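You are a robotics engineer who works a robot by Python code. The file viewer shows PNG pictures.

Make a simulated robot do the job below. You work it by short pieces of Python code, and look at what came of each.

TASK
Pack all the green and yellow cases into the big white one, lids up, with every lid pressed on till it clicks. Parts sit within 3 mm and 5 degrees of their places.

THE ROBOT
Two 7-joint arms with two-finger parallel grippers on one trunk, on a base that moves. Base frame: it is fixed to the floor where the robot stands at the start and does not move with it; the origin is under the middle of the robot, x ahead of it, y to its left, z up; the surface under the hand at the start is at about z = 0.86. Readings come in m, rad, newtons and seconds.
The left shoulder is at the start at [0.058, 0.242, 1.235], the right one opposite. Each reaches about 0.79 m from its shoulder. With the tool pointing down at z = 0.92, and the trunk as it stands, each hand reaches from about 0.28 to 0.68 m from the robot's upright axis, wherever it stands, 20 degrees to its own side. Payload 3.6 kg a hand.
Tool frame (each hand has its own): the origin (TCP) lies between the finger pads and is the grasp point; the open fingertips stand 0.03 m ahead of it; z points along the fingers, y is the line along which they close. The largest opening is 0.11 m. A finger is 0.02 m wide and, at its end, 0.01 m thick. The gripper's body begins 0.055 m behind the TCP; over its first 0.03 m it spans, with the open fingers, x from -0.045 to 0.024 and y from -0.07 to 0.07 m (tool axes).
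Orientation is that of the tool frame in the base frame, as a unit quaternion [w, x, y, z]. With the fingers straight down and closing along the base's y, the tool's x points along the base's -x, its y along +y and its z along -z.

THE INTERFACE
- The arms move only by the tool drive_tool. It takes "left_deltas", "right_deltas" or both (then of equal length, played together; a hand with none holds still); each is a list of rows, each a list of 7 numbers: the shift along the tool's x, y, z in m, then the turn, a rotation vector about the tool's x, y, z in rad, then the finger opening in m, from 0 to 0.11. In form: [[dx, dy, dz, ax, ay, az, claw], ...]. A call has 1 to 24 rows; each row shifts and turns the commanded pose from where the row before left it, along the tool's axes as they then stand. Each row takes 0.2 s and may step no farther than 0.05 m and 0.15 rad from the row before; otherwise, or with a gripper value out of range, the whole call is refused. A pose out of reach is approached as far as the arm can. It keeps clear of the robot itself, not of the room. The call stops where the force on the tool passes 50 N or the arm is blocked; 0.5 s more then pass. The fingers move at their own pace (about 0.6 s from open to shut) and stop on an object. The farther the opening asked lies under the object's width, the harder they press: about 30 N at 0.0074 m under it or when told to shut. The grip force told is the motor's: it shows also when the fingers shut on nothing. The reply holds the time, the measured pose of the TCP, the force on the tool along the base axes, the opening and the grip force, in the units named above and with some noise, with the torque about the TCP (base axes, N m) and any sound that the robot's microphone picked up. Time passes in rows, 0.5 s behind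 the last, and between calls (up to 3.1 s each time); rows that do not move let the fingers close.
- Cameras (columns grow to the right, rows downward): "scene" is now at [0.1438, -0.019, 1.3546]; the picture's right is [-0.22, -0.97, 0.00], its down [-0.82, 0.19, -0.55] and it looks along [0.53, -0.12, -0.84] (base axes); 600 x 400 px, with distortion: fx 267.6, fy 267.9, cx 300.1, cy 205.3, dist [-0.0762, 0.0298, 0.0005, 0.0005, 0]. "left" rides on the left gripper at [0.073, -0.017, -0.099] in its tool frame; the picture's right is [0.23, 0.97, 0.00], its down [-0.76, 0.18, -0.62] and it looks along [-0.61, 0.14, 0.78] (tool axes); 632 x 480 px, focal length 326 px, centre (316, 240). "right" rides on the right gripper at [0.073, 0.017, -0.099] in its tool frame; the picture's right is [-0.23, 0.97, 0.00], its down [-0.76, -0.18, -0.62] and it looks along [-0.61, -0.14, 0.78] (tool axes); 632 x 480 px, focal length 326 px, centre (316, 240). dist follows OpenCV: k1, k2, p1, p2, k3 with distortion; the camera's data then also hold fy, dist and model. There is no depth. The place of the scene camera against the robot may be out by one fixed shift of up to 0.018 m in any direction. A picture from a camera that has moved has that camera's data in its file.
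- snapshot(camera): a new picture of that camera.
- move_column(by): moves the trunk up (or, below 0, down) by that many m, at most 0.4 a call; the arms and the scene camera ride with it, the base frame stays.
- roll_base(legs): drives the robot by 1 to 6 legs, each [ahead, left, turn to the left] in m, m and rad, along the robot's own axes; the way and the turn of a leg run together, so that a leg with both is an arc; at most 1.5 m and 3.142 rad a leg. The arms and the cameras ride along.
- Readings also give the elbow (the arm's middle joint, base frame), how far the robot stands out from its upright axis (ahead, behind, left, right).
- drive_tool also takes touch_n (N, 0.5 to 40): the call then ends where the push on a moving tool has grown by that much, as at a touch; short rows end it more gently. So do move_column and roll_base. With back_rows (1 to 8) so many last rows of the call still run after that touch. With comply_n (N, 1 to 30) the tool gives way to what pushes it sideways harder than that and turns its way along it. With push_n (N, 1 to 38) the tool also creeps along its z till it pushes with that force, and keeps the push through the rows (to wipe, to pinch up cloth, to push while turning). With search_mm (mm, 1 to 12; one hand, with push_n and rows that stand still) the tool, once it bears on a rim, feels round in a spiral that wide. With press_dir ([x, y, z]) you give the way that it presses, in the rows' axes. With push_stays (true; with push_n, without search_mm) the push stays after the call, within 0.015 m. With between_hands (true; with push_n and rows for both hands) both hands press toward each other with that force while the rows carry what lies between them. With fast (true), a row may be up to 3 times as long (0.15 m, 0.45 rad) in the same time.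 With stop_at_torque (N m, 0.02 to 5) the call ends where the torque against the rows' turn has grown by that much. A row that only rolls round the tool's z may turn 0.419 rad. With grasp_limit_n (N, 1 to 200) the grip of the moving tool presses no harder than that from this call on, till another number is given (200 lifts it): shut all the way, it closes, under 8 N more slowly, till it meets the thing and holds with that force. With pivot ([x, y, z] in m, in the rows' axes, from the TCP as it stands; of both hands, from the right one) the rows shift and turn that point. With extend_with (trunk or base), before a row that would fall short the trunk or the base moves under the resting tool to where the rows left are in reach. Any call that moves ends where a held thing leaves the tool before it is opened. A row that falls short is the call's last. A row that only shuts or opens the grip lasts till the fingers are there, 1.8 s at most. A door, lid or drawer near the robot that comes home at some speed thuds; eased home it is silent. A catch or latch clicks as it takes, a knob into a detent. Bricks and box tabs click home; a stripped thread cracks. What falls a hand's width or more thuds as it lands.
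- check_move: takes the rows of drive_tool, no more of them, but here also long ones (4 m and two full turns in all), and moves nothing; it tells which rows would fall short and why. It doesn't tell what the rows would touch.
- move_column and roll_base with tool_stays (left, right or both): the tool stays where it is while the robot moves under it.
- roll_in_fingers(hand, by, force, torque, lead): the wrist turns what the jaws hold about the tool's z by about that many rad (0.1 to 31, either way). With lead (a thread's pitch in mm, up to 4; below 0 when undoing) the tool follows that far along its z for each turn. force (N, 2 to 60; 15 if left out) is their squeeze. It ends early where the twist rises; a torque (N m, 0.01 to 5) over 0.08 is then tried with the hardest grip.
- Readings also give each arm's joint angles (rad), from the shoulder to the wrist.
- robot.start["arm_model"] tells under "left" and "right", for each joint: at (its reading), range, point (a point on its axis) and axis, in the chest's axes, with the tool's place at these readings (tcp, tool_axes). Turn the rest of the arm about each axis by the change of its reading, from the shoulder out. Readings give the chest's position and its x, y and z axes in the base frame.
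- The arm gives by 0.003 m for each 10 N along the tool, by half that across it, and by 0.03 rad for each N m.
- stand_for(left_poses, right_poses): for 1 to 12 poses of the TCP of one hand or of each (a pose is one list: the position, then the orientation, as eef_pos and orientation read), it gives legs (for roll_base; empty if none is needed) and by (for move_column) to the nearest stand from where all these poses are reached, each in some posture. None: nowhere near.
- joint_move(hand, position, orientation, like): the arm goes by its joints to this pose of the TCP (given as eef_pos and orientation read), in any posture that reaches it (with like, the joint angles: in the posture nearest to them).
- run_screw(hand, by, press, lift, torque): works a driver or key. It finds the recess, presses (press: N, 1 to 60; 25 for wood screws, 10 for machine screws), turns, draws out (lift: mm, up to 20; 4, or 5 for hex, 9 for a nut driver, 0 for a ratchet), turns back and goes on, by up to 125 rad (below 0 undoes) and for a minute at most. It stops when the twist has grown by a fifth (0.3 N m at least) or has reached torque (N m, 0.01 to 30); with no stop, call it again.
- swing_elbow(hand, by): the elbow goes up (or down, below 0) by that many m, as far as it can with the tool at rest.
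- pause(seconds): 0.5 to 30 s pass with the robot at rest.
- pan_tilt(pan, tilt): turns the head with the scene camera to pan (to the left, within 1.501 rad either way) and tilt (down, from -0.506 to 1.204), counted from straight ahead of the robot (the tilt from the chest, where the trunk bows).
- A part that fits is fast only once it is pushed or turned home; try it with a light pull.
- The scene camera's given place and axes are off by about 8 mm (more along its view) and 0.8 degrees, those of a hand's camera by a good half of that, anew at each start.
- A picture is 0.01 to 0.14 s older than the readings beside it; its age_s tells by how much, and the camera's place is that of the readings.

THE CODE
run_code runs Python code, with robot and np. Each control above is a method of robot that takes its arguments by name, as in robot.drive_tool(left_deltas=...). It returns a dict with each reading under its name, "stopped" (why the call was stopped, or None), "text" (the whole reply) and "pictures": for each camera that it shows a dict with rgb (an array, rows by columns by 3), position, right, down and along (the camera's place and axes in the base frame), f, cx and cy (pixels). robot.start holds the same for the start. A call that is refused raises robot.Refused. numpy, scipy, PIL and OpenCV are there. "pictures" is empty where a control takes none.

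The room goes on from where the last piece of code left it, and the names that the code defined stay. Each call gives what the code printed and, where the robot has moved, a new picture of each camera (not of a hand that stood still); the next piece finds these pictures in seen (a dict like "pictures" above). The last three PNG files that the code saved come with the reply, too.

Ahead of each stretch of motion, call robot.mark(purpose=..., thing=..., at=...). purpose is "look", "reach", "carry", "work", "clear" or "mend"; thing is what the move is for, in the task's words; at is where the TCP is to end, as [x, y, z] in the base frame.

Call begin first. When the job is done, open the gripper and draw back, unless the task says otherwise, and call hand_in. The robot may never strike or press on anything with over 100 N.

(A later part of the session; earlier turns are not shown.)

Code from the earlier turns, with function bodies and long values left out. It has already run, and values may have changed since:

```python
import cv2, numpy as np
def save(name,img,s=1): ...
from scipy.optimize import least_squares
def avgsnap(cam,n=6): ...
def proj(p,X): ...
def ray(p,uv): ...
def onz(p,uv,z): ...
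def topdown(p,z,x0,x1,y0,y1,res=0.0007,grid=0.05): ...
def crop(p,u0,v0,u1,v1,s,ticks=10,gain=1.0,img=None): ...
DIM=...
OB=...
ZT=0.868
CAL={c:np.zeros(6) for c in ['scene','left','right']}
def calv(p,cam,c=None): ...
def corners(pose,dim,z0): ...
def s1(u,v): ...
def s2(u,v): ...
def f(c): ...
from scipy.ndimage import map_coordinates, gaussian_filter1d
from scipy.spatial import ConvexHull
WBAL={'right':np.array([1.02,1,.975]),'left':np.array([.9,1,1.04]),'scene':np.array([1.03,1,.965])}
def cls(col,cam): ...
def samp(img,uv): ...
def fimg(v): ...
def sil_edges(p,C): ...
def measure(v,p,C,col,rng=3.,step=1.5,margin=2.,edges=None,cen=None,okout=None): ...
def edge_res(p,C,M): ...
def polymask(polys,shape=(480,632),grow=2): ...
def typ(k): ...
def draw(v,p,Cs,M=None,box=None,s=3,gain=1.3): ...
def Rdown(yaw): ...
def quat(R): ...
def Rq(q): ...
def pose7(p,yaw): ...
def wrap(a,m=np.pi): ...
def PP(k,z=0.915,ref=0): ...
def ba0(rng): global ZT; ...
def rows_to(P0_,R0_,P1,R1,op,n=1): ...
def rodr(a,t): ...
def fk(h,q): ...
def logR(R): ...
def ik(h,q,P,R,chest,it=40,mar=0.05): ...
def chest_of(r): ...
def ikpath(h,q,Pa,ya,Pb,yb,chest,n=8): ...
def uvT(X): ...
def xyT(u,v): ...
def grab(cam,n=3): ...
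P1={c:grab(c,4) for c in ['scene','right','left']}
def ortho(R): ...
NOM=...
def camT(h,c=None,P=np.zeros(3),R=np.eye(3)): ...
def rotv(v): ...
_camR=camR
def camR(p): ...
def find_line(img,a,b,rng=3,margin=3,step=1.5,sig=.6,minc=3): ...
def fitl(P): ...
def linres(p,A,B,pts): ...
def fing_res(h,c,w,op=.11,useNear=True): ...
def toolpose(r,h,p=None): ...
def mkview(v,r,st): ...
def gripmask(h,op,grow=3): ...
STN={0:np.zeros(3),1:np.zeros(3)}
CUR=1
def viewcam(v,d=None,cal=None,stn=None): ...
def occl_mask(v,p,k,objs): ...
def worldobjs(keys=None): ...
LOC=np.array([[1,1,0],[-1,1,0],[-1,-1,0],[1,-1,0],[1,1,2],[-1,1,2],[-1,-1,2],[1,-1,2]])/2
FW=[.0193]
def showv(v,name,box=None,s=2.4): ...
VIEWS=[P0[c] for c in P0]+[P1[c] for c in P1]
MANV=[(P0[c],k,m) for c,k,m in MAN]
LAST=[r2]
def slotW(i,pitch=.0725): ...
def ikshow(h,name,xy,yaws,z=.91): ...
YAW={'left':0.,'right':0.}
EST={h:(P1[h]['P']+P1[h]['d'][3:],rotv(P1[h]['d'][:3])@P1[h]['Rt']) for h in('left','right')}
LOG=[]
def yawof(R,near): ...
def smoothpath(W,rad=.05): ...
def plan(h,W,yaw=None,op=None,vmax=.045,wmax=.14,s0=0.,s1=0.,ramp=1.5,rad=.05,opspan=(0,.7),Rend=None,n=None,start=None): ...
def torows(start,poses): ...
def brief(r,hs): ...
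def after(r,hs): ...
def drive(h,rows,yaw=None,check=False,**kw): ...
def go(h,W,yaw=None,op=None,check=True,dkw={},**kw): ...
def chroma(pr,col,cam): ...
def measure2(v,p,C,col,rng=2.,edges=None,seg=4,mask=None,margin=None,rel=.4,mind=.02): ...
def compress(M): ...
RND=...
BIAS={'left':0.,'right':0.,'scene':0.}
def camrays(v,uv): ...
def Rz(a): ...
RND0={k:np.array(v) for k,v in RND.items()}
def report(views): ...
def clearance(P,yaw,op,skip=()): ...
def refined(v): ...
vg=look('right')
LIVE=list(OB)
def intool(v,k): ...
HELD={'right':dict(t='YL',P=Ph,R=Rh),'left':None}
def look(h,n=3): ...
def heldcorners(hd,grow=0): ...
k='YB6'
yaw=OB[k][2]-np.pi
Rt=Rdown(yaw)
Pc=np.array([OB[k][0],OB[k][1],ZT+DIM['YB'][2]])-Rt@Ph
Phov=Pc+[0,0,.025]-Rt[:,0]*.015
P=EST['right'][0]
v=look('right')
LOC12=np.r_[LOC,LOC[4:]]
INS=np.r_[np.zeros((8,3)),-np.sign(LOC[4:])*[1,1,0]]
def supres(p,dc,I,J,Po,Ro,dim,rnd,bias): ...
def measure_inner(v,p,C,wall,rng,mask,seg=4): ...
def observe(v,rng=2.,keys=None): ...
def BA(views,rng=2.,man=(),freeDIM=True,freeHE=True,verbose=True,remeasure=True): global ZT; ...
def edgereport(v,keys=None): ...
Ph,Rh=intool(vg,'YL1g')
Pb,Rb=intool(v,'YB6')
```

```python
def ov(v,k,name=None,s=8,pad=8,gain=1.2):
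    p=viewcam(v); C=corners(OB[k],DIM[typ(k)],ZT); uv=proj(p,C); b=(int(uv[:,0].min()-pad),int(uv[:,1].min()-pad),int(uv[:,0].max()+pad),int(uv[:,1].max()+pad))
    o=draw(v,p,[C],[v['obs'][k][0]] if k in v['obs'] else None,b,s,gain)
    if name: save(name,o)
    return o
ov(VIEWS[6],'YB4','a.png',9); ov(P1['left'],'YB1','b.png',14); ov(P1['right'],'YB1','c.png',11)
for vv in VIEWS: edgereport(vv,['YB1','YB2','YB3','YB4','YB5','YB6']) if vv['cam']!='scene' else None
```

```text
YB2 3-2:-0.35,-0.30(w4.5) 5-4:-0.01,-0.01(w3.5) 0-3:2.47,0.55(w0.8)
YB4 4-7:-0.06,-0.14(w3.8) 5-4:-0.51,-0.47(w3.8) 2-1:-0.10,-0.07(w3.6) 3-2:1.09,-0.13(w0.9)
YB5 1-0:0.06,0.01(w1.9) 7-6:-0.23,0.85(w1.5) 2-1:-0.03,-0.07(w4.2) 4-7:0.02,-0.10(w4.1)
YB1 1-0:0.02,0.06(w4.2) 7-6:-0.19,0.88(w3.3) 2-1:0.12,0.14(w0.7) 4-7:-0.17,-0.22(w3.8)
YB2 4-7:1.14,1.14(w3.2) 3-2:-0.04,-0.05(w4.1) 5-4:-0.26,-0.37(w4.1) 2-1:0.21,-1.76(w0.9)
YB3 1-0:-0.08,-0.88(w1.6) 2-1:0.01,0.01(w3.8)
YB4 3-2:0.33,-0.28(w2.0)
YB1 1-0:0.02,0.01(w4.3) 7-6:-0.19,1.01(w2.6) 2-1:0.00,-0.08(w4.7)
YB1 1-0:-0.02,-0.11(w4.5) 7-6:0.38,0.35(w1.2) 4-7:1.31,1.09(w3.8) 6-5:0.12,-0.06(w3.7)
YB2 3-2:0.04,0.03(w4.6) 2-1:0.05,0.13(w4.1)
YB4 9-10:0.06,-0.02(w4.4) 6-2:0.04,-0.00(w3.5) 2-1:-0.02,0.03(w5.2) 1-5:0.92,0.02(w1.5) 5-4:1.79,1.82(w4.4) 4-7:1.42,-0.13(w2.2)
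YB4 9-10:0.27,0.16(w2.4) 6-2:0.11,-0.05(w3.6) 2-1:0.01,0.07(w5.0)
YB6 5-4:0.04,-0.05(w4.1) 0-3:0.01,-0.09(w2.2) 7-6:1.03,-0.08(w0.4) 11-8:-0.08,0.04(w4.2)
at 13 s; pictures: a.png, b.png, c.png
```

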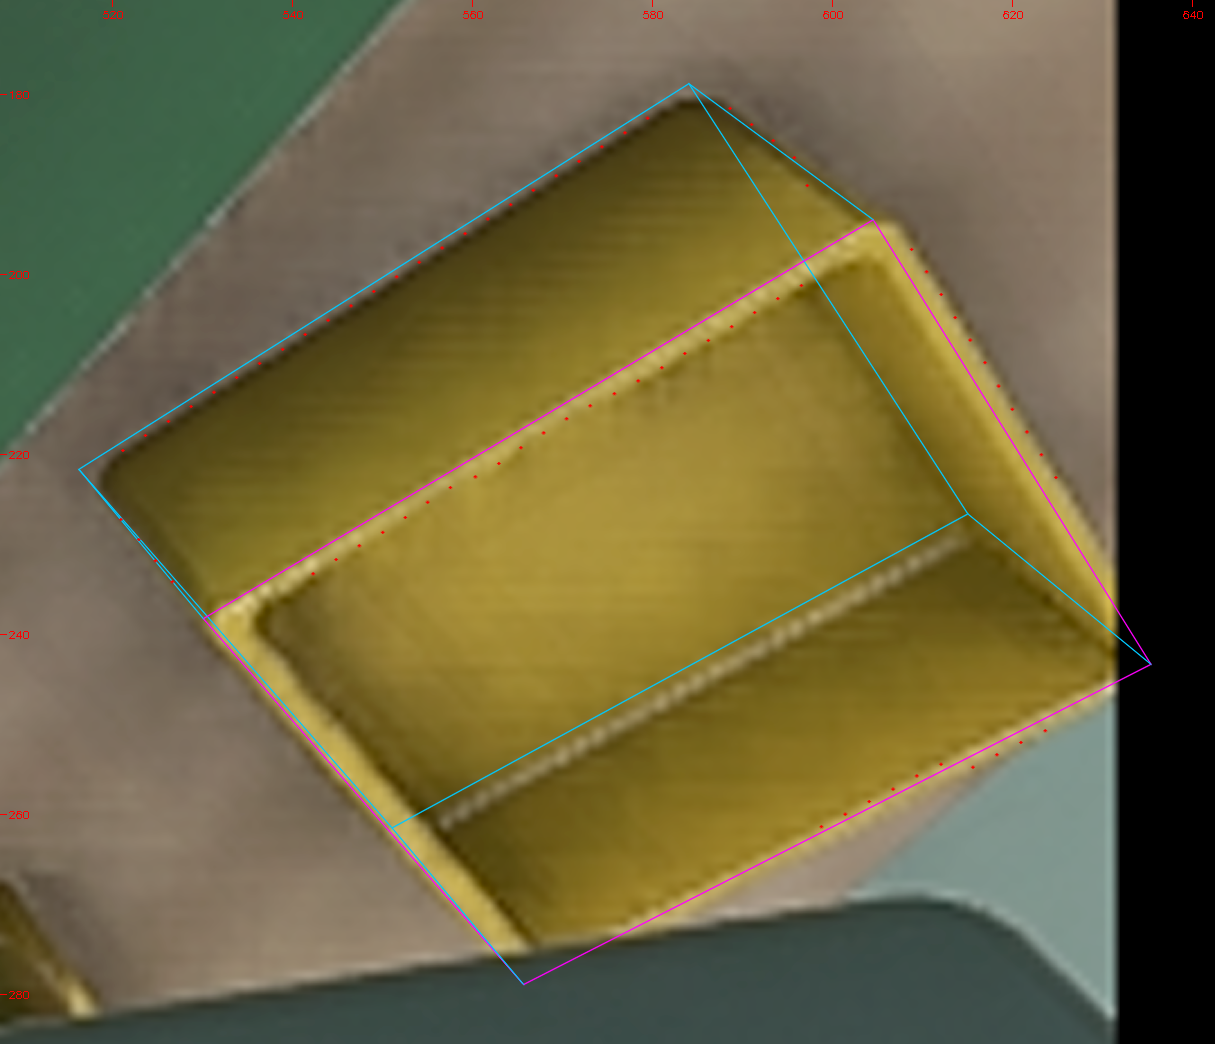

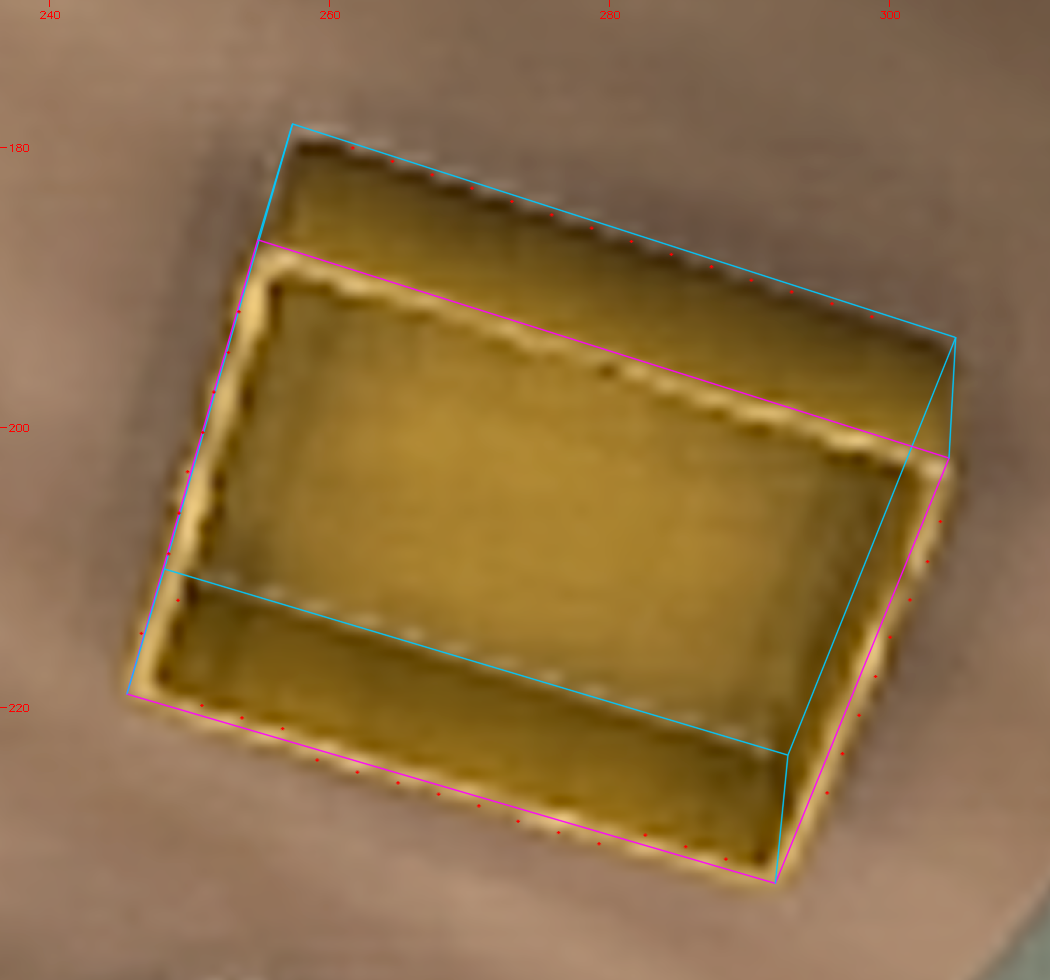

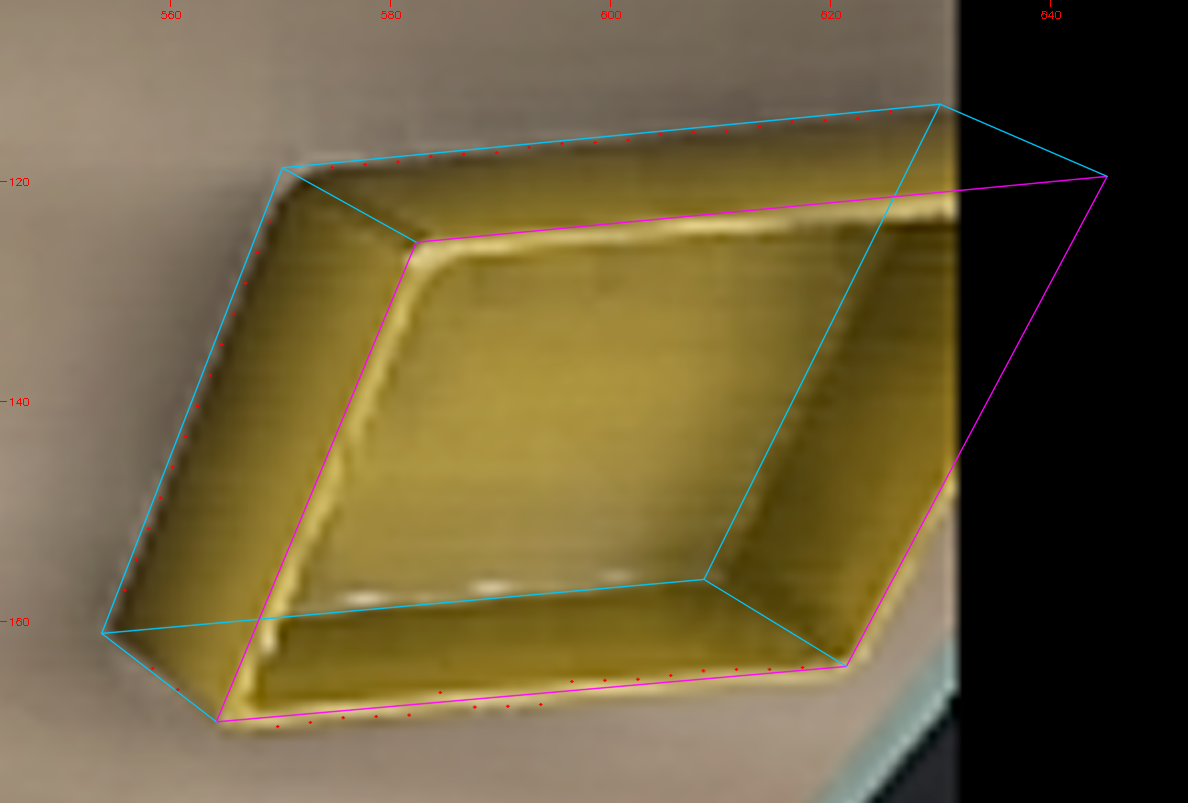

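```python
def lchroma(pr,col,cam):
    c=pr*WBAL[cam]
    if col=='Y': return (c[...,0]+c[...,1])/2-c[...,2]
    if col=='G': return (c[...,1]-.6*c[...,0]-.4*c[...,2])*2
    return (c[...,2]-.62*c[...,0])*2
def measure2(v,p,C,col,rng=2.,edges=None,seg=4,mask=None,margin=None,rel=.6,mind=.02):
    cam=v['cam']; img=fimg(v); H,W=img.shape[:2]; mask=v['mask'] if mask is None else mask
    es,uv=sil_edges(p,C); cen=uv.mean(0); out=[]
    if edges is not None: es=[e for e in es if (min(e),max(e)) in edges]
    pxmm=p['f']/np.linalg.norm(C.mean(0)-p['position'])/1000
    for i,j in es:
        a,b=uv[i],uv[j]; L=np.linalg.norm(b-a); mg=margin or max(2.5,2.5*pxmm)
        if L<2*mg+seg or L>3000: continue
        t=(b-a)/L; n=np.array([t[1],-t[0]])
        if n@((a+b)/2-cen)<0: n=-n
        ss=np.arange(mg+seg/2,L-mg-seg/2+1e-6,seg*.75); ds=np.arange(-rng-3,rng+3.01,.25)
        pts=a+ss[:,None,None]*t+ds[None,:,None]*n
        pts=pts[(pts[...,0].min(1)>3)&(pts[...,0].max(1)<W-4)&(pts[...,1].min(1)>3)&(pts[...,1].max(1)<H-4)]
        if not len(pts): continue
        pts=pts[~mask[np.round(pts[:,4:-4,1]).astype(int),np.round(pts[:,4:-4,0]).astype(int)].any(1)]
        if not len(pts): continue
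        pr=np.mean([samp(img,pts+o*t) for o in np.linspace(-seg/2,seg/2,5)],0)
        g=np.linalg.norm(gaussian_filter1d(pr,2,axis=1,order=1)*4,axis=2); chv=chroma(pr,col,cam)
        gc=-gaussian_filter1d(lchroma(pr,col,cam),2.4,axis=1,order=1)*4
        sub=lambda y,q:q+.5*(y[q-1]-y[q+1])/(y[q-1]-2*y[q]+y[q+1])
        for k in range(len(pts)):
            c=gc[k]; pk=[q for q in range(11,len(ds)-11) if c[q]>c[q-1] and c[q]>=c[q+1] and c[q]>3 and chv[k,q-9:q-4].mean()-chv[k,q+5:q+10].mean()>mind]
            if not pk: continue
            gm=max(c[q] for q in pk); q=max(q for q in pk if c[q]>=.4*gm); gk=g[k]
            p2=[u for u in range(q-3,q+5) if gk[u]>gk[u-1] and gk[u]>=gk[u+1] and gk[u]>7]
            if p2: u=min(p2,key=lambda u:abs(u-q)); s=sub(gk,u); w=min(1,gk[u]/22)
            else: s=sub(c,q); w=min(.5,c[q]/25)
            e=pts[k,0]+.25*n*s; out.append((i,j,e[0],e[1],w))
    return out
DIM['YB']=[.0507,.0403,.0153]
for rng in (2.5,2,2): BA(VIEWS,rng,MANV)
report(VIEWS)
for vv in VIEWS: edgereport(vv,['YB1','YB2','YB3','YB4','YB5','YB6','YL1','YL1g']) if vv['cam']!='scene' else None
ov(VIEWS[6],'YB4','a.png',9); ov(v,'YB6','b.png',8); ov(P1['right'],'YB1','c.png',11)
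Ph,Rh=intool(vg,'YL1g'); HELD['right'].update(P=Ph,R=Rh); Pb,Rb=intool(v,'YB6'); print(Ph*1000,Pb*1000,logR(Rb@np.diag([1.,-1,-1]))*1000)
```

```text
rms 0.33 n 2023 ZT 0.8712
rms 0.32 n 2019 ZT 0.8712
rms 0.32 n 2017 ZT 0.8712
{'WB': [227.3, 119.0, 36.2], 'WL': [233.9, 124.9, 21.5], 'GB': [101.8, 64.6, 26.4], 'GL': [107.1, 66.4, 19.8], 'YB': [50.6, 40.6, 16.7], 'YL': [55.7, 45.1, 12.4]}
{'scene': [8.9, 2.3, -0.9, 13.6, 18.5, 5.1], 'left': [1.1, 1.8, 0.6, -1.7, 3.1, 2.0], 'right': [-6.1, 8.6, -3.2, 2.0, -0.5, 11.1]} [np.float64(0.01931670866707882)] {0: [-0.6, 0.4, 0.4], 1: [0.0, 0.0, 0.0]}
scene [-2.4 -3.6  3.9  6.5  1.1 -6.9]
right [-0.7 -0.1 -0.5  0.1  0.2 -0.7]
left [-0.3 -0.2  0.7 -0.4  0.   1.3]
scene [-0.3 -3.9  5.9  5.6 -0.1 -5.9]
right [ 0.1 -0.3 -1.1  0.1 -0.3  0.2]
left [-0.5 -0.1 -0.7 -0.2 -0.5  0.2]
right [ 0.1 -0.7  0.6  0.1  0.  -0.4]
right [ 0.1 -0.5  0.5  0.6  0.4 -0.2]
right [-0.  -0.   0.1 -0.2  0.4 -0.4]
{'WB': [0.46, 1.1, 0.97, -0.0, 2.2], 'WL': [1.25, 0.62, 1.22, 0.6, -0.0], 'GB': [0.48, 0.85, 1.04, 0.0, 2.45], 'GL': [1.26, 0.19, 1.49, 1.05, -0.0], 'YB': [0.45, 1.08, 1.07, 0.0, 1.76], 'YL': [1.29, 0.62, 1.3, 0.13, 0.0]} {'left': np.float64(-0.01), 'right': np.float64(-0.07), 'scene': np.float64(-0.08)}
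YB2 3-2:0.19,-1.47(w1.9) 5-4:0.16,0.10(w3.0) 0-3:-1.20,-0.22(w2.1)
YB4 4-7:0.68,0.48(w3.0) 5-4:0.09,0.11(w3.4) 2-1:-1.68,-1.74(w2.8) 3-2:-1.53,-2.27(w1.8)
YB5 1-0:0.16,0.30(w1.8) 7-6:0.12,0.00(w3.4) 2-1:-1.03,-0.94(w3.1) 4-7:-0.27,-0.11(w3.1)
YL1 5-4:-0.07,-0.01(w4.4) 2-1:-1.61,-1.52(w4.3) 4-7:0.01,-0.04(w4.3)
YB1 1-0:0.01,-0.81(w0.9) 7-6:-1.13,-1.34(w1.1) 2-1:-0.92,-0.12(w0.7) 4-7:-0.03,-0.05(w3.2)
YB2 4-7:0.23,0.22(w3.2) 3-2:0.57,0.57(w4.1) 5-4:-0.08,0.02(w3.0) 2-1:-0.31,-0.75(w2.0)
YB3 1-0:-0.20,0.16(w1.6) 2-1:0.00,0.09(w3.8)
YB4 3-2:0.27,-0.09(w2.4)
YL1 4-7:0.01,-0.04(w4.4) 3-2:-1.02,-0.59(w1.7) 5-4:-0.08,0.02(w4.2) 2-1:0.09,0.12(w4.1)
YB1 1-0:-1.36,-1.11(w1.6) 7-6:-0.09,-0.16(w4.0) 2-1:-0.52,-0.35(w2.1)
YL1 2-1:-1.38,-1.10(w0.8) 5-4:0.02,-0.02(w4.6) 3-2:-0.87,-0.68(w2.7) 4-7:0.01,-0.04(w4.5)
YB1 2-1:0.04,-0.12(w3.9) 7-6:0.06,0.10(w4.5) 1-0:-0.03,0.06(w4.6) 4-7:-0.07,-0.12(w4.0)
YB2 3-2:-0.01,-0.02(w4.6) 2-1:0.07,0.14(w4.3)
YB4 9-10:0.03,-0.12(w4.4) 6-2:0.01,-0.05(w3.5) 2-1:0.07,0.02(w5.1) 1-5:-0.75,-0.80(w3.1) 5-4:0.05,0.05(w4.3) 4-7:0.02,0.06(w4.1)
YL1 4-7:-0.01,-0.10(w5.0) 5-4:0.40,0.43(w1.8) 7-6:0.02,0.09(w3.9) 2-1:-0.09,-0.02(w4.5)
YB4 9-10:-0.07,-0.22(w2.3) 6-2:0.11,-0.02(w3.2) 2-1:-1.43,-1.48(w1.9)
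YL1g 4-7:0.41,0.10(w4.8) 5-4:0.59,0.10(w2.1) 7-6:0.05,0.06(w3.9) 2-1:0.04,0.08(w4.7)
YB6 5-4:0.06,-0.05(w3.8) 0-3:0.40,0.09(w2.1) 7-6:-0.07,0.06(w3.0) 11-8:0.02,0.03(w4.4)
[-0.15610849 -0.41446454 38.51412762] [17.0096109   2.51226603 79.34884272] [-3.94159646  2.38031136  2.20993255]
at 13 s; pictures: a.png, b.png, c.png
```

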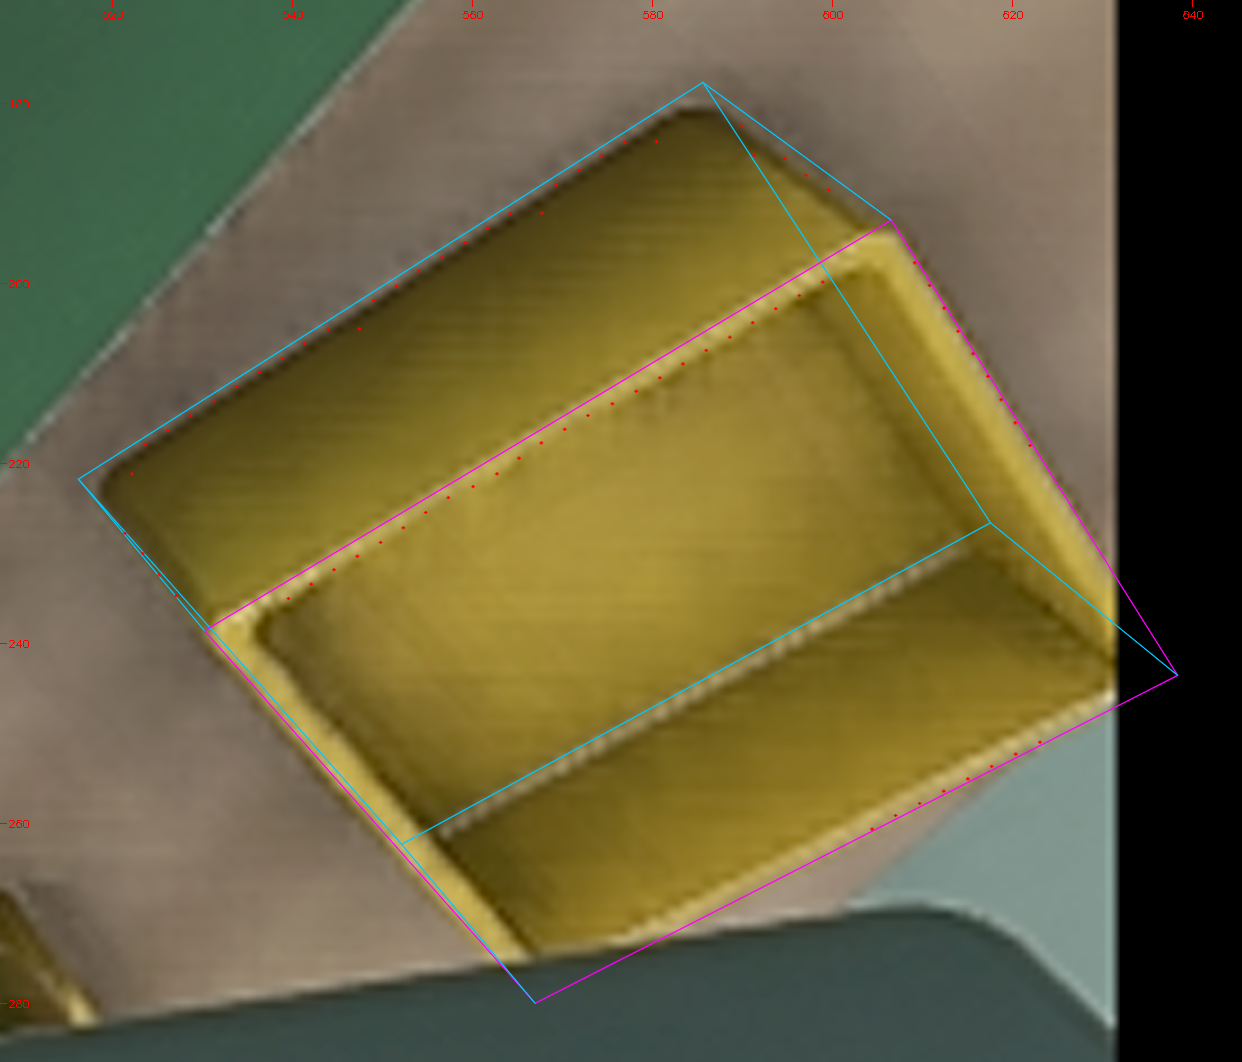

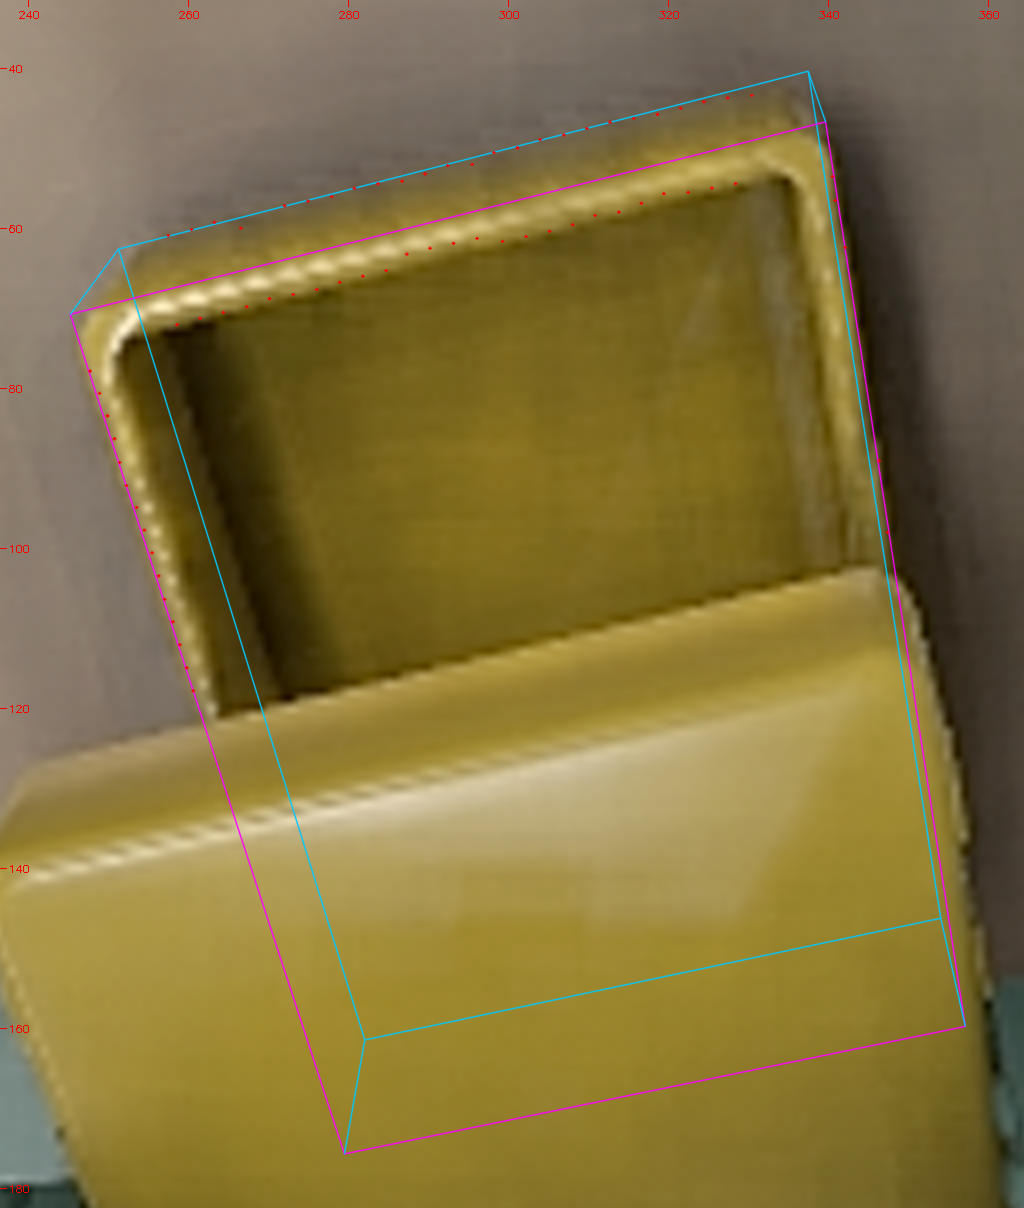

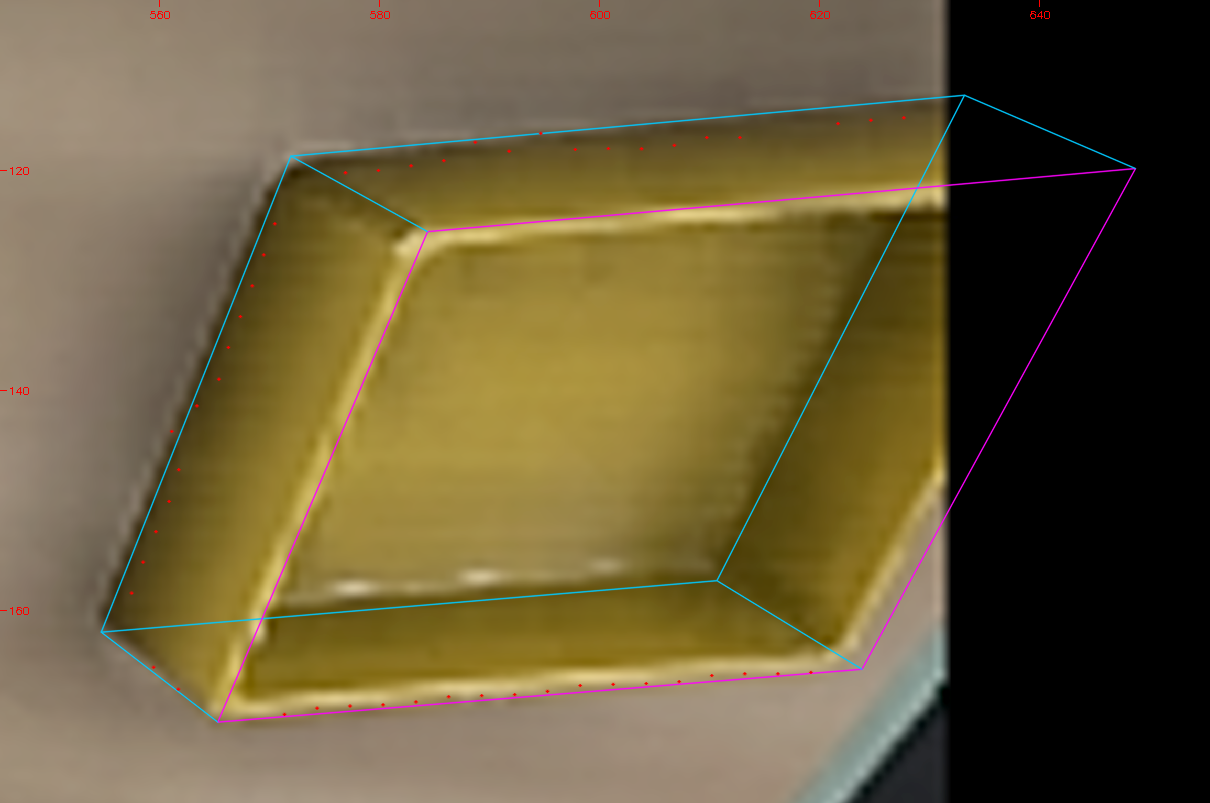

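```python
def measure2(v,p,C,col,rng=2.,edges=None,seg=4,mask=None,margin=None,rel=.6,mind=.02):
    cam=v['cam']; img=fimg(v); H,W=img.shape[:2]; mask=v['mask'] if mask is None else mask
    es,uv=sil_edges(p,C); cen=uv.mean(0); out=[]
    if edges is not None: es=[e for e in es if (min(e),max(e)) in edges]
    pxmm=p['f']/np.linalg.norm(C.mean(0)-p['position'])/1000
    sub=lambda y,q:q+.5*(y[q-1]-y[q+1])/(y[q-1]-2*y[q]+y[q+1])
    for i,j in es:
        a,b=uv[i],uv[j]; L=np.linalg.norm(b-a); mg=margin or max(2.5,2.5*pxmm)
        if L<2*mg+seg or L>3000: continue
        t=(b-a)/L; n=np.array([t[1],-t[0]])
        if n@((a+b)/2-cen)<0: n=-n
        ss=np.arange(mg+seg/2,L-mg-seg/2+1e-6,seg*.75); ds=np.arange(-rng-3,rng+3.01,.25)
        pts=a+ss[:,None,None]*t+ds[None,:,None]*n
        pts=pts[(pts[...,0].min(1)>3)&(pts[...,0].max(1)<W-4)&(pts[...,1].min(1)>3)&(pts[...,1].max(1)<H-4)]
        if not len(pts): continue
        pts=pts[~mask[np.round(pts[:,4:-4,1]).astype(int),np.round(pts[:,4:-4,0]).astype(int)].any(1)]
        if not len(pts): continue
        pr=np.mean([samp(img,pts+o*t) for o in np.linspace(-seg/2,seg/2,5)],0)
        g=np.linalg.norm(gaussian_filter1d(pr,2,axis=1,order=1)*4,axis=2); chv=chroma(pr,col,cam)
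        gc=-gaussian_filter1d(lchroma(pr,col,cam),2.4,axis=1,order=1)*4
        top=i>=4 and j>=4 and col!='W'
        for k in range(len(pts)):
            gk=g[k]; c=gc[k] if top else gk
            pk=[q for q in range(11,len(ds)-11) if c[q]>c[q-1] and c[q]>=c[q+1] and c[q]>(3 if top else 5) and chv[k,q-9:q-4].mean()-chv[k,q+5:q+10].mean()>mind]
            if not pk: continue
            gm=max(c[q] for q in pk); q=max(q for q in pk if c[q]>=(.4 if top else rel)*gm)
            p2=[u for u in range(q-3,q+5) if gk[u]>gk[u-1] and gk[u]>=gk[u+1] and gk[u]>(7 if top else 5)]
            if p2: u=min(p2,key=lambda u:abs(u-q)); s=sub(gk,u); w=min(1,gk[u]/22)
            else: s=sub(c,q); w=min(.5,c[q]/25)
            e=pts[k,0]+.25*n*s; out.append((i,j,e[0],e[1],w))
    return out
for rng in (2.5,2,2): BA(VIEWS,rng,MANV)
report(VIEWS)
for vv in VIEWS: edgereport(vv,['YB1','YB2','YB3','YB4','YB5','YB6','YL1','YL1g']) if vv['cam']!='scene' else None
ov(VIEWS[6],'YB4','a.png',9); ov(v,'YB6','b.png',8); ov(vg,'YL1g','c.png',6)
Ph,Rh=intool(vg,'YL1g'); HELD['right'].update(P=Ph,R=Rh); Pb,Rb=intool(v,'YB6'); print(Ph*1000,Pb*1000,logR(Rb@np.diag([1.,-1,-1]))*1000)
```

```text
rms 0.28 n 2041 ZT 0.8706
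rms 0.25 n 2051 ZT 0.8706
rms 0.25 n 2051 ZT 0.8706
{'WB': [226.5, 118.0, 38.6], 'WL': [233.9, 124.8, 21.9], 'GB': [101.0, 64.8, 26.3], 'GL': [106.9, 66.5, 20.2], 'YB': [50.8, 40.7, 16.7], 'YL': [55.5, 45.3, 12.9]}
{'scene': [8.9, 2.3, -0.9, 13.6, 18.5, 5.1], 'left': [1.3, 1.2, 1.0, -1.7, 3.1, 2.0], 'right': [-5.6, 9.1, -3.4, 2.0, -0.4, 11.1]} [np.float64(0.01930969633111206)] {0: [-0.3, 0.3, 0.3], 1: [0.0, 0.0, 0.0]}
scene [-0.5 -1.8  4.7  6.9  0.2 -5.4]
right [-0.5  0.1  0.2 -0.3  0.   0. ]
left [ 0.2 -0.1  0.2  0.1  0.1  0.8]
scene [ 0.4 -2.2  5.1  6.9 -0.3 -5.5]
right [ 0.  -0.4 -1.2  0.2 -0.2  0.3]
left [-0.7 -0.1 -0.5 -0.6 -0.7  0.4]
right [ 0.3 -1.3  0.5 -0.   0.  -0.5]
right [-0.1 -0.2 -0.   0.7  0.4 -0.4]
right [ 0.1  0.1  0.1 -0.   0.4 -0.6]
{'WB': [0.44, 0.88, 1.11, -0.0, 2.2], 'WL': [1.24, 0.59, 1.27, 0.67, 0.0], 'GB': [0.47, 0.91, 1.05, -0.0, 2.39], 'GL': [1.26, 0.43, 1.43, 0.89, 0.0], 'YB': [0.44, 0.87, 1.07, -0.0, 1.72], 'YL': [1.28, 0.62, 1.3, 0.21, -0.0]} {'left': np.float64(0.04), 'right': np.float64(0.02), 'scene': np.float64(0.06)}
YB2 3-2:-0.11,-0.08(w4.5) 5-4:0.56,0.50(w3.4) 0-3:0.18,1.24(w0.6)
YB4 4-7:0.37,0.27(w2.7) 5-4:0.22,0.26(w3.4) 2-1:0.00,0.02(w3.6) 3-2:1.06,-0.13(w0.8)
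YB5 1-0:-0.32,0.22(w1.3) 7-6:0.04,-0.05(w3.3) 2-1:0.03,0.09(w4.2) 4-7:0.17,0.38(w3.1)
YL1 3-2:-0.04,-0.02(w4.4) 5-4:-0.08,-0.03(w4.4) 2-1:-1.64,-1.54(w4.3) 4-7:0.01,-0.03(w4.3)
YB1 1-0:0.07,0.17(w4.2) 7-6:-0.65,-0.91(w1.1) 2-1:0.03,0.09(w0.5) 4-7:0.10,0.02(w3.1)
YB2 4-7:0.15,0.12(w3.2) 3-2:0.26,0.22(w4.1) 5-4:0.09,0.15(w3.1) 2-1:-0.52,-0.92(w1.8)
YB3 1-0:0.25,-0.44(w1.6) 2-1:-0.03,0.06(w3.8)
YB4 3-2:0.17,0.10(w3.4)
YL1 4-7:-0.09,-0.17(w4.4) 3-2:-0.11,-0.07(w3.2) 5-4:-0.00,0.07(w4.1) 2-1:0.05,0.06(w4.5)
YB1 1-0:-0.04,0.07(w4.3) 7-6:0.02,-0.10(w4.0) 2-1:-0.01,-0.01(w4.8)
YL1 2-1:-0.07,-0.05(w4.8) 5-4:0.01,-0.03(w4.5) 3-2:-0.08,-0.02(w2.0) 4-7:-0.01,-0.06(w4.5)
YB1 1-0:-0.10,-0.06(w4.6) 7-6:0.06,0.04(w4.5) 4-7:-0.13,-0.22(w4.0) 6-5:-0.06,-0.18(w4.1)
YB2 3-2:0.07,0.02(w4.6) 2-1:0.14,0.17(w4.3)
YB4 9-10:-0.01,-0.18(w4.5) 6-2:0.01,-0.05(w3.5) 2-1:-0.05,-0.09(w5.2) 1-5:-0.75,-0.83(w3.6) 5-4:0.03,0.05(w4.3) 4-7:-0.07,-0.06(w4.0)
YL1 4-7:0.04,-0.09(w5.0) 5-4:0.23,0.31(w2.1) 7-6:0.03,0.09(w3.9) 2-1:-0.06,-0.00(w4.4)
YB4 9-10:0.02,-0.12(w2.3) 6-2:0.06,-0.10(w3.8) 2-1:0.01,0.01(w5.0)
YL1g 4-7:0.39,0.07(w4.8) 5-4:0.44,-0.09(w2.2) 7-6:0.02,0.04(w3.9) 2-1:0.04,0.08(w4.7)
YB6 5-4:0.01,-0.10(w4.0) 0-3:0.35,0.17(w1.9) 7-6:-0.26,0.07(w3.4) 11-8:0.04,0.02(w4.5)
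[-0.20301413 -0.36275349 38.974409  ] [16.82038138  2.47603311 79.84585797] [-4.11391053  2.35580259  1.05526465]
at 13 s; pictures: a.png, b.png, c.png
```

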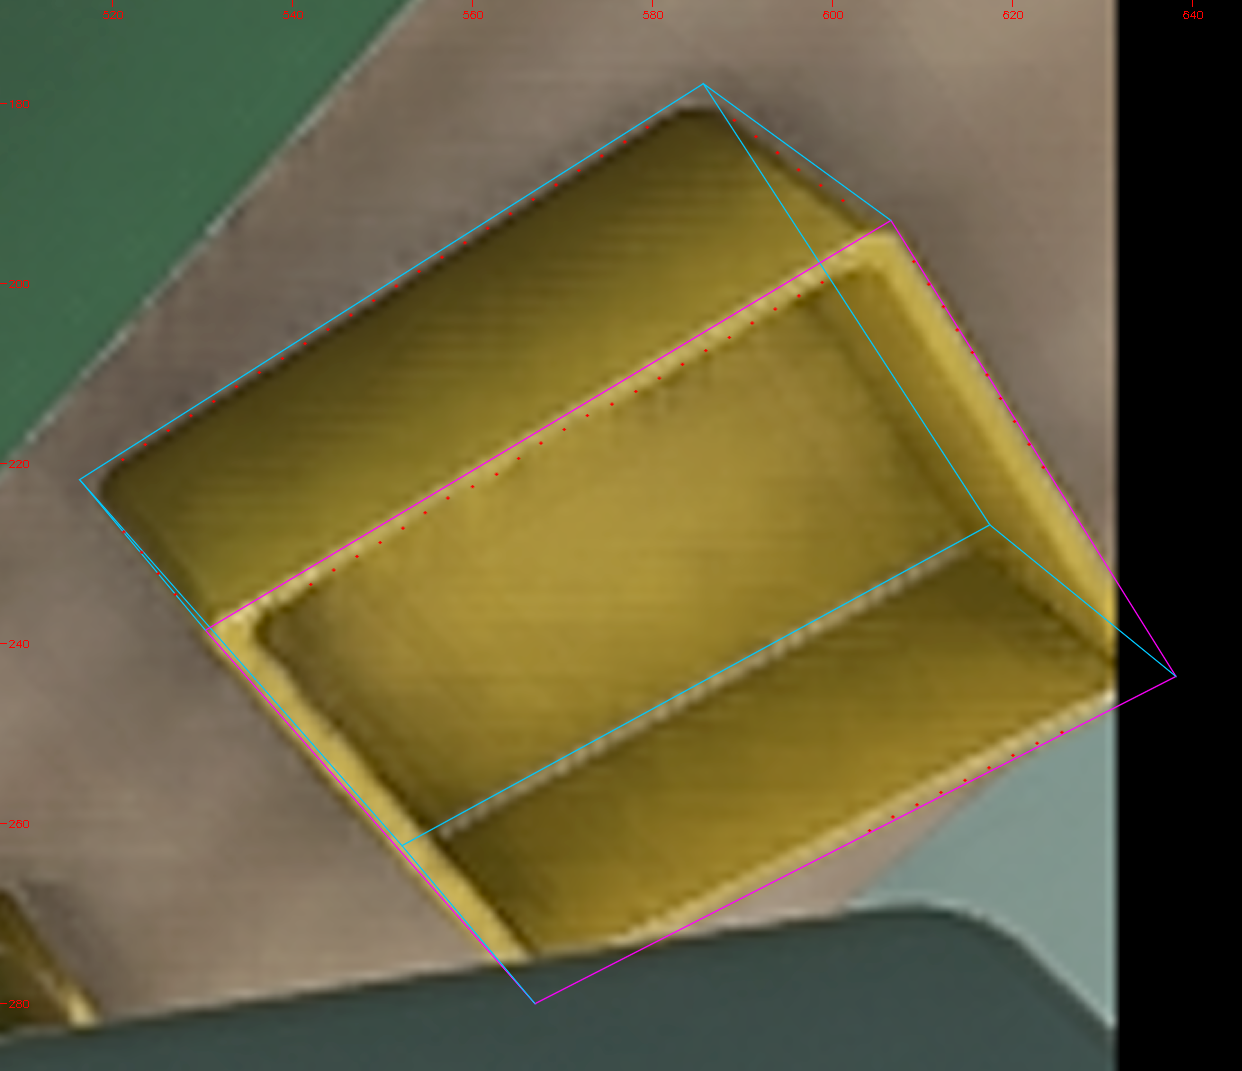

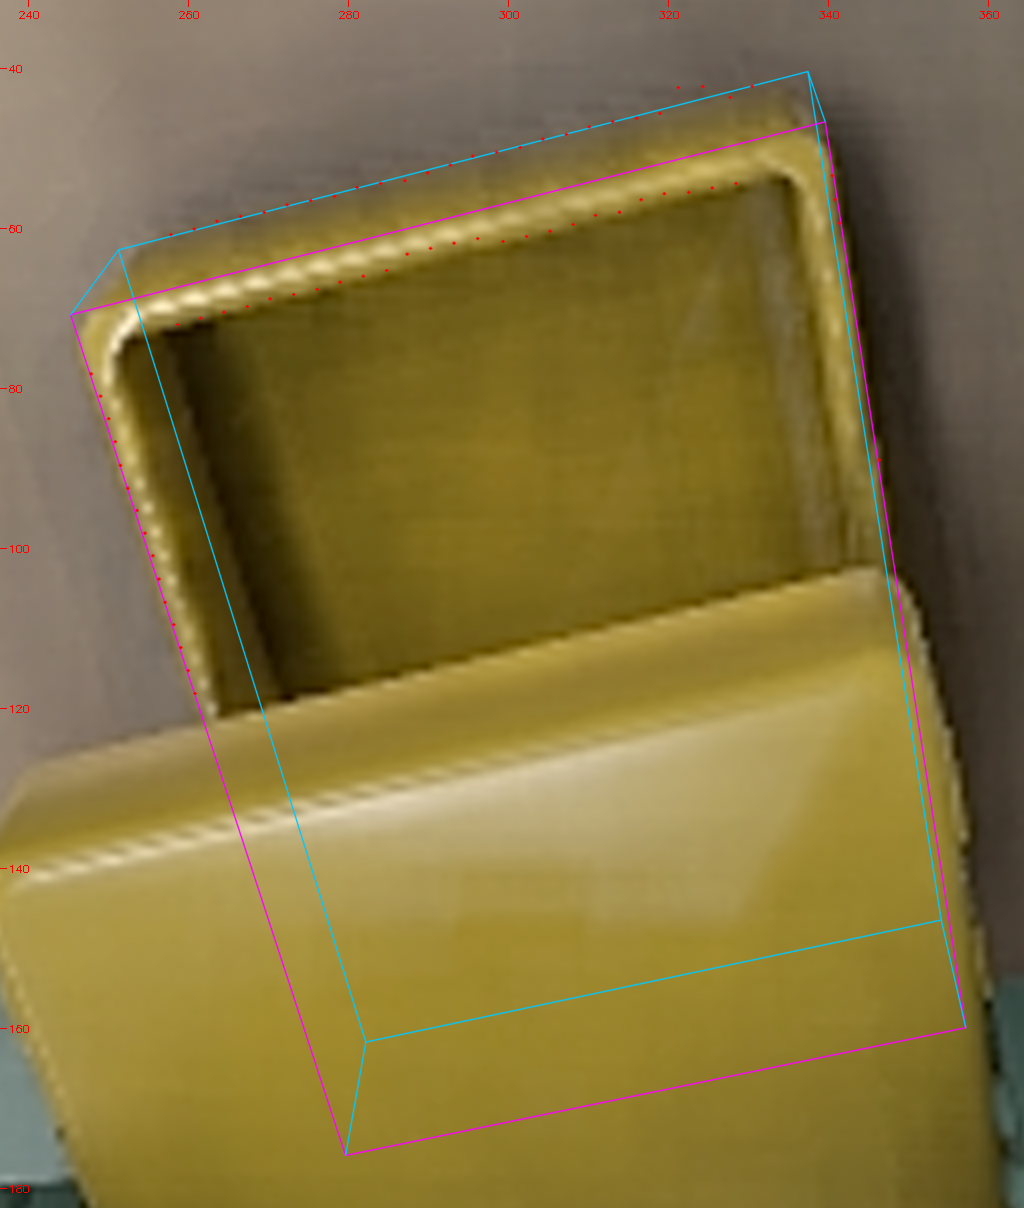

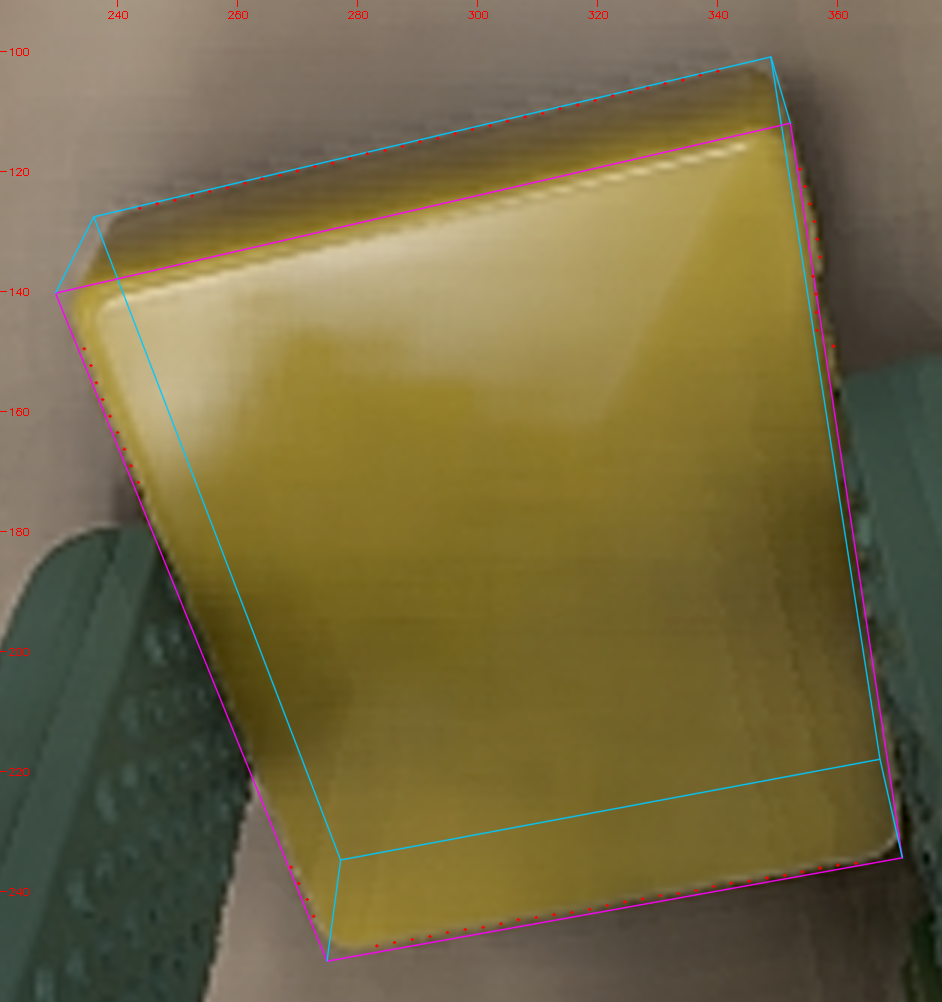

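```python
def mate_pose(h,k,gap,dxy=(0,0),near=None):
    "tool pose that puts the held lid's lower rim 'gap' above the rim of case k"
    hd=HELD[h]; R0=EST[h][1] if near is None else Rdown(near)
    c=[Rz(OB[k][2]+s)[0]@hd['R'].T for s in(0,np.pi)]; R=max(c,key=lambda R:np.trace(R.T@R0))
    return np.array([OB[k][0],OB[k][1],ZT+DIM[typ(k)][2]+gap])-R@hd['P']+R@[dxy[0],dxy[1],0],R
def offs(h,v,k):
    "where the case's rim lies from the held lid's lower rim, in tool axes (mm, mrad)"
    hd=HELD[h]; P,R=refined(v); Pk=R.T@(np.array([OB[k][0],OB[k][1],ZT+DIM[typ(k)][2]])-P)
    Rk=max([R.T@Rz(OB[k][2]+s)[0] for s in(0,np.pi)],key=lambda Q:np.trace(Q.T@hd['R']))
    d=Pk-hd['P']; a=logR(Rk@hd['R'].T); print('offset mm',np.round(d*1000,2),'mrad',np.round(a*1000,1)); return d,a
def heldshift(h,va,vb):
    "image shift of the held lid between two pictures"
    uv=proj(camT(h),heldcorners(HELD[h])); out=[]
    for i,j in [(4,5),(5,6),(6,7),(7,4)]:
        a=find_line(fimg(va),uv[i],uv[j],rng=3,margin=10); b=find_line(fimg(vb),uv[i],uv[j],rng=3,margin=10)
        t=uv[j]-uv[i]; n=np.array([t[1],-t[0]])/np.linalg.norm(t)
        if len(a)>5 and len(b)>5: out.append((i,j,round(float(np.median((b-uv[i])@n)-np.median((a-uv[i])@n)),2)))
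    print('held edge shifts px',out)
heldshift('right',vg,v)
HELD['right']['P']=Ph*[1,.6,1]
EST['right']=refined(v); offs('right',v,'YB6')
Pt,Rt=mate_pose('right','YB6',.002)
robot.mark(purpose='carry',thing='yellow lid',at=Pt.tolist())
r=go('right',[Pt+[0,0,.012],Pt],yawof(Rt,YAW['right']),Rend=Rt,vmax=.012,s1=.005,check=False)
v2=look('right'); VIEWS.append(v2)
for rng in (3,2): BA(VIEWS,rng,MANV,remeasure=[v2])
print(v2['d']*1000,refined(v2)[0]-Pt); offs('right',v2,'YB6'); edgereport(v2); showv(v2,'a.png',(200,0,632,260),3.5); ov(v2,'YB6','b.png',7)
```

```text
held edge shifts px [(4, 5, 0.24), (5, 6, -0.09), (6, 7, -0.14), (7, 4, -0.18)]
offset mm [16.98  2.63 24.19] mrad [-7.2 -1.6  2. ]
4 rows
t 13.9 stopped=None
 right P[0.1956, -0.4196, 0.9277] F[0.3, 0.5, 0.0] T[-0.01, 0.05, 0.02] op 0.0449 gf 30.5 q[1.94, 2.47, -1.46, 2.02, -2.35, 2.21, -2.38]
  >> right joints allow a turn about the tool's z of: [5.76, -0.873]
  err mm [ 1.6 -0.6 -0.6] mrad [ 2.6 -2.7  1.2]
rms 0.25 n 2067 ZT 0.8707
rms 0.25 n 2067 ZT 0.8707
[ 0.00637121  0.05503102  0.17912934  0.04516671  0.18976464 -0.54008381] [ 0.00156179 -0.00025373 -0.00087218]
offset mm [-0.59 -1.58  1.1 ] mrad [ 0.7 -2.1  1.5]
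GB3 6-5:-0.02,0.06(w5.0) 8-9:0.01,0.02(w4.9) 7-6:0.02,-0.01(w5.1) 1-0:0.02,0.05(w4.1)
YB6 0-3:0.25,0.01(w1.9)
at 14 s; pictures: scene, right, a.png, b.png
```

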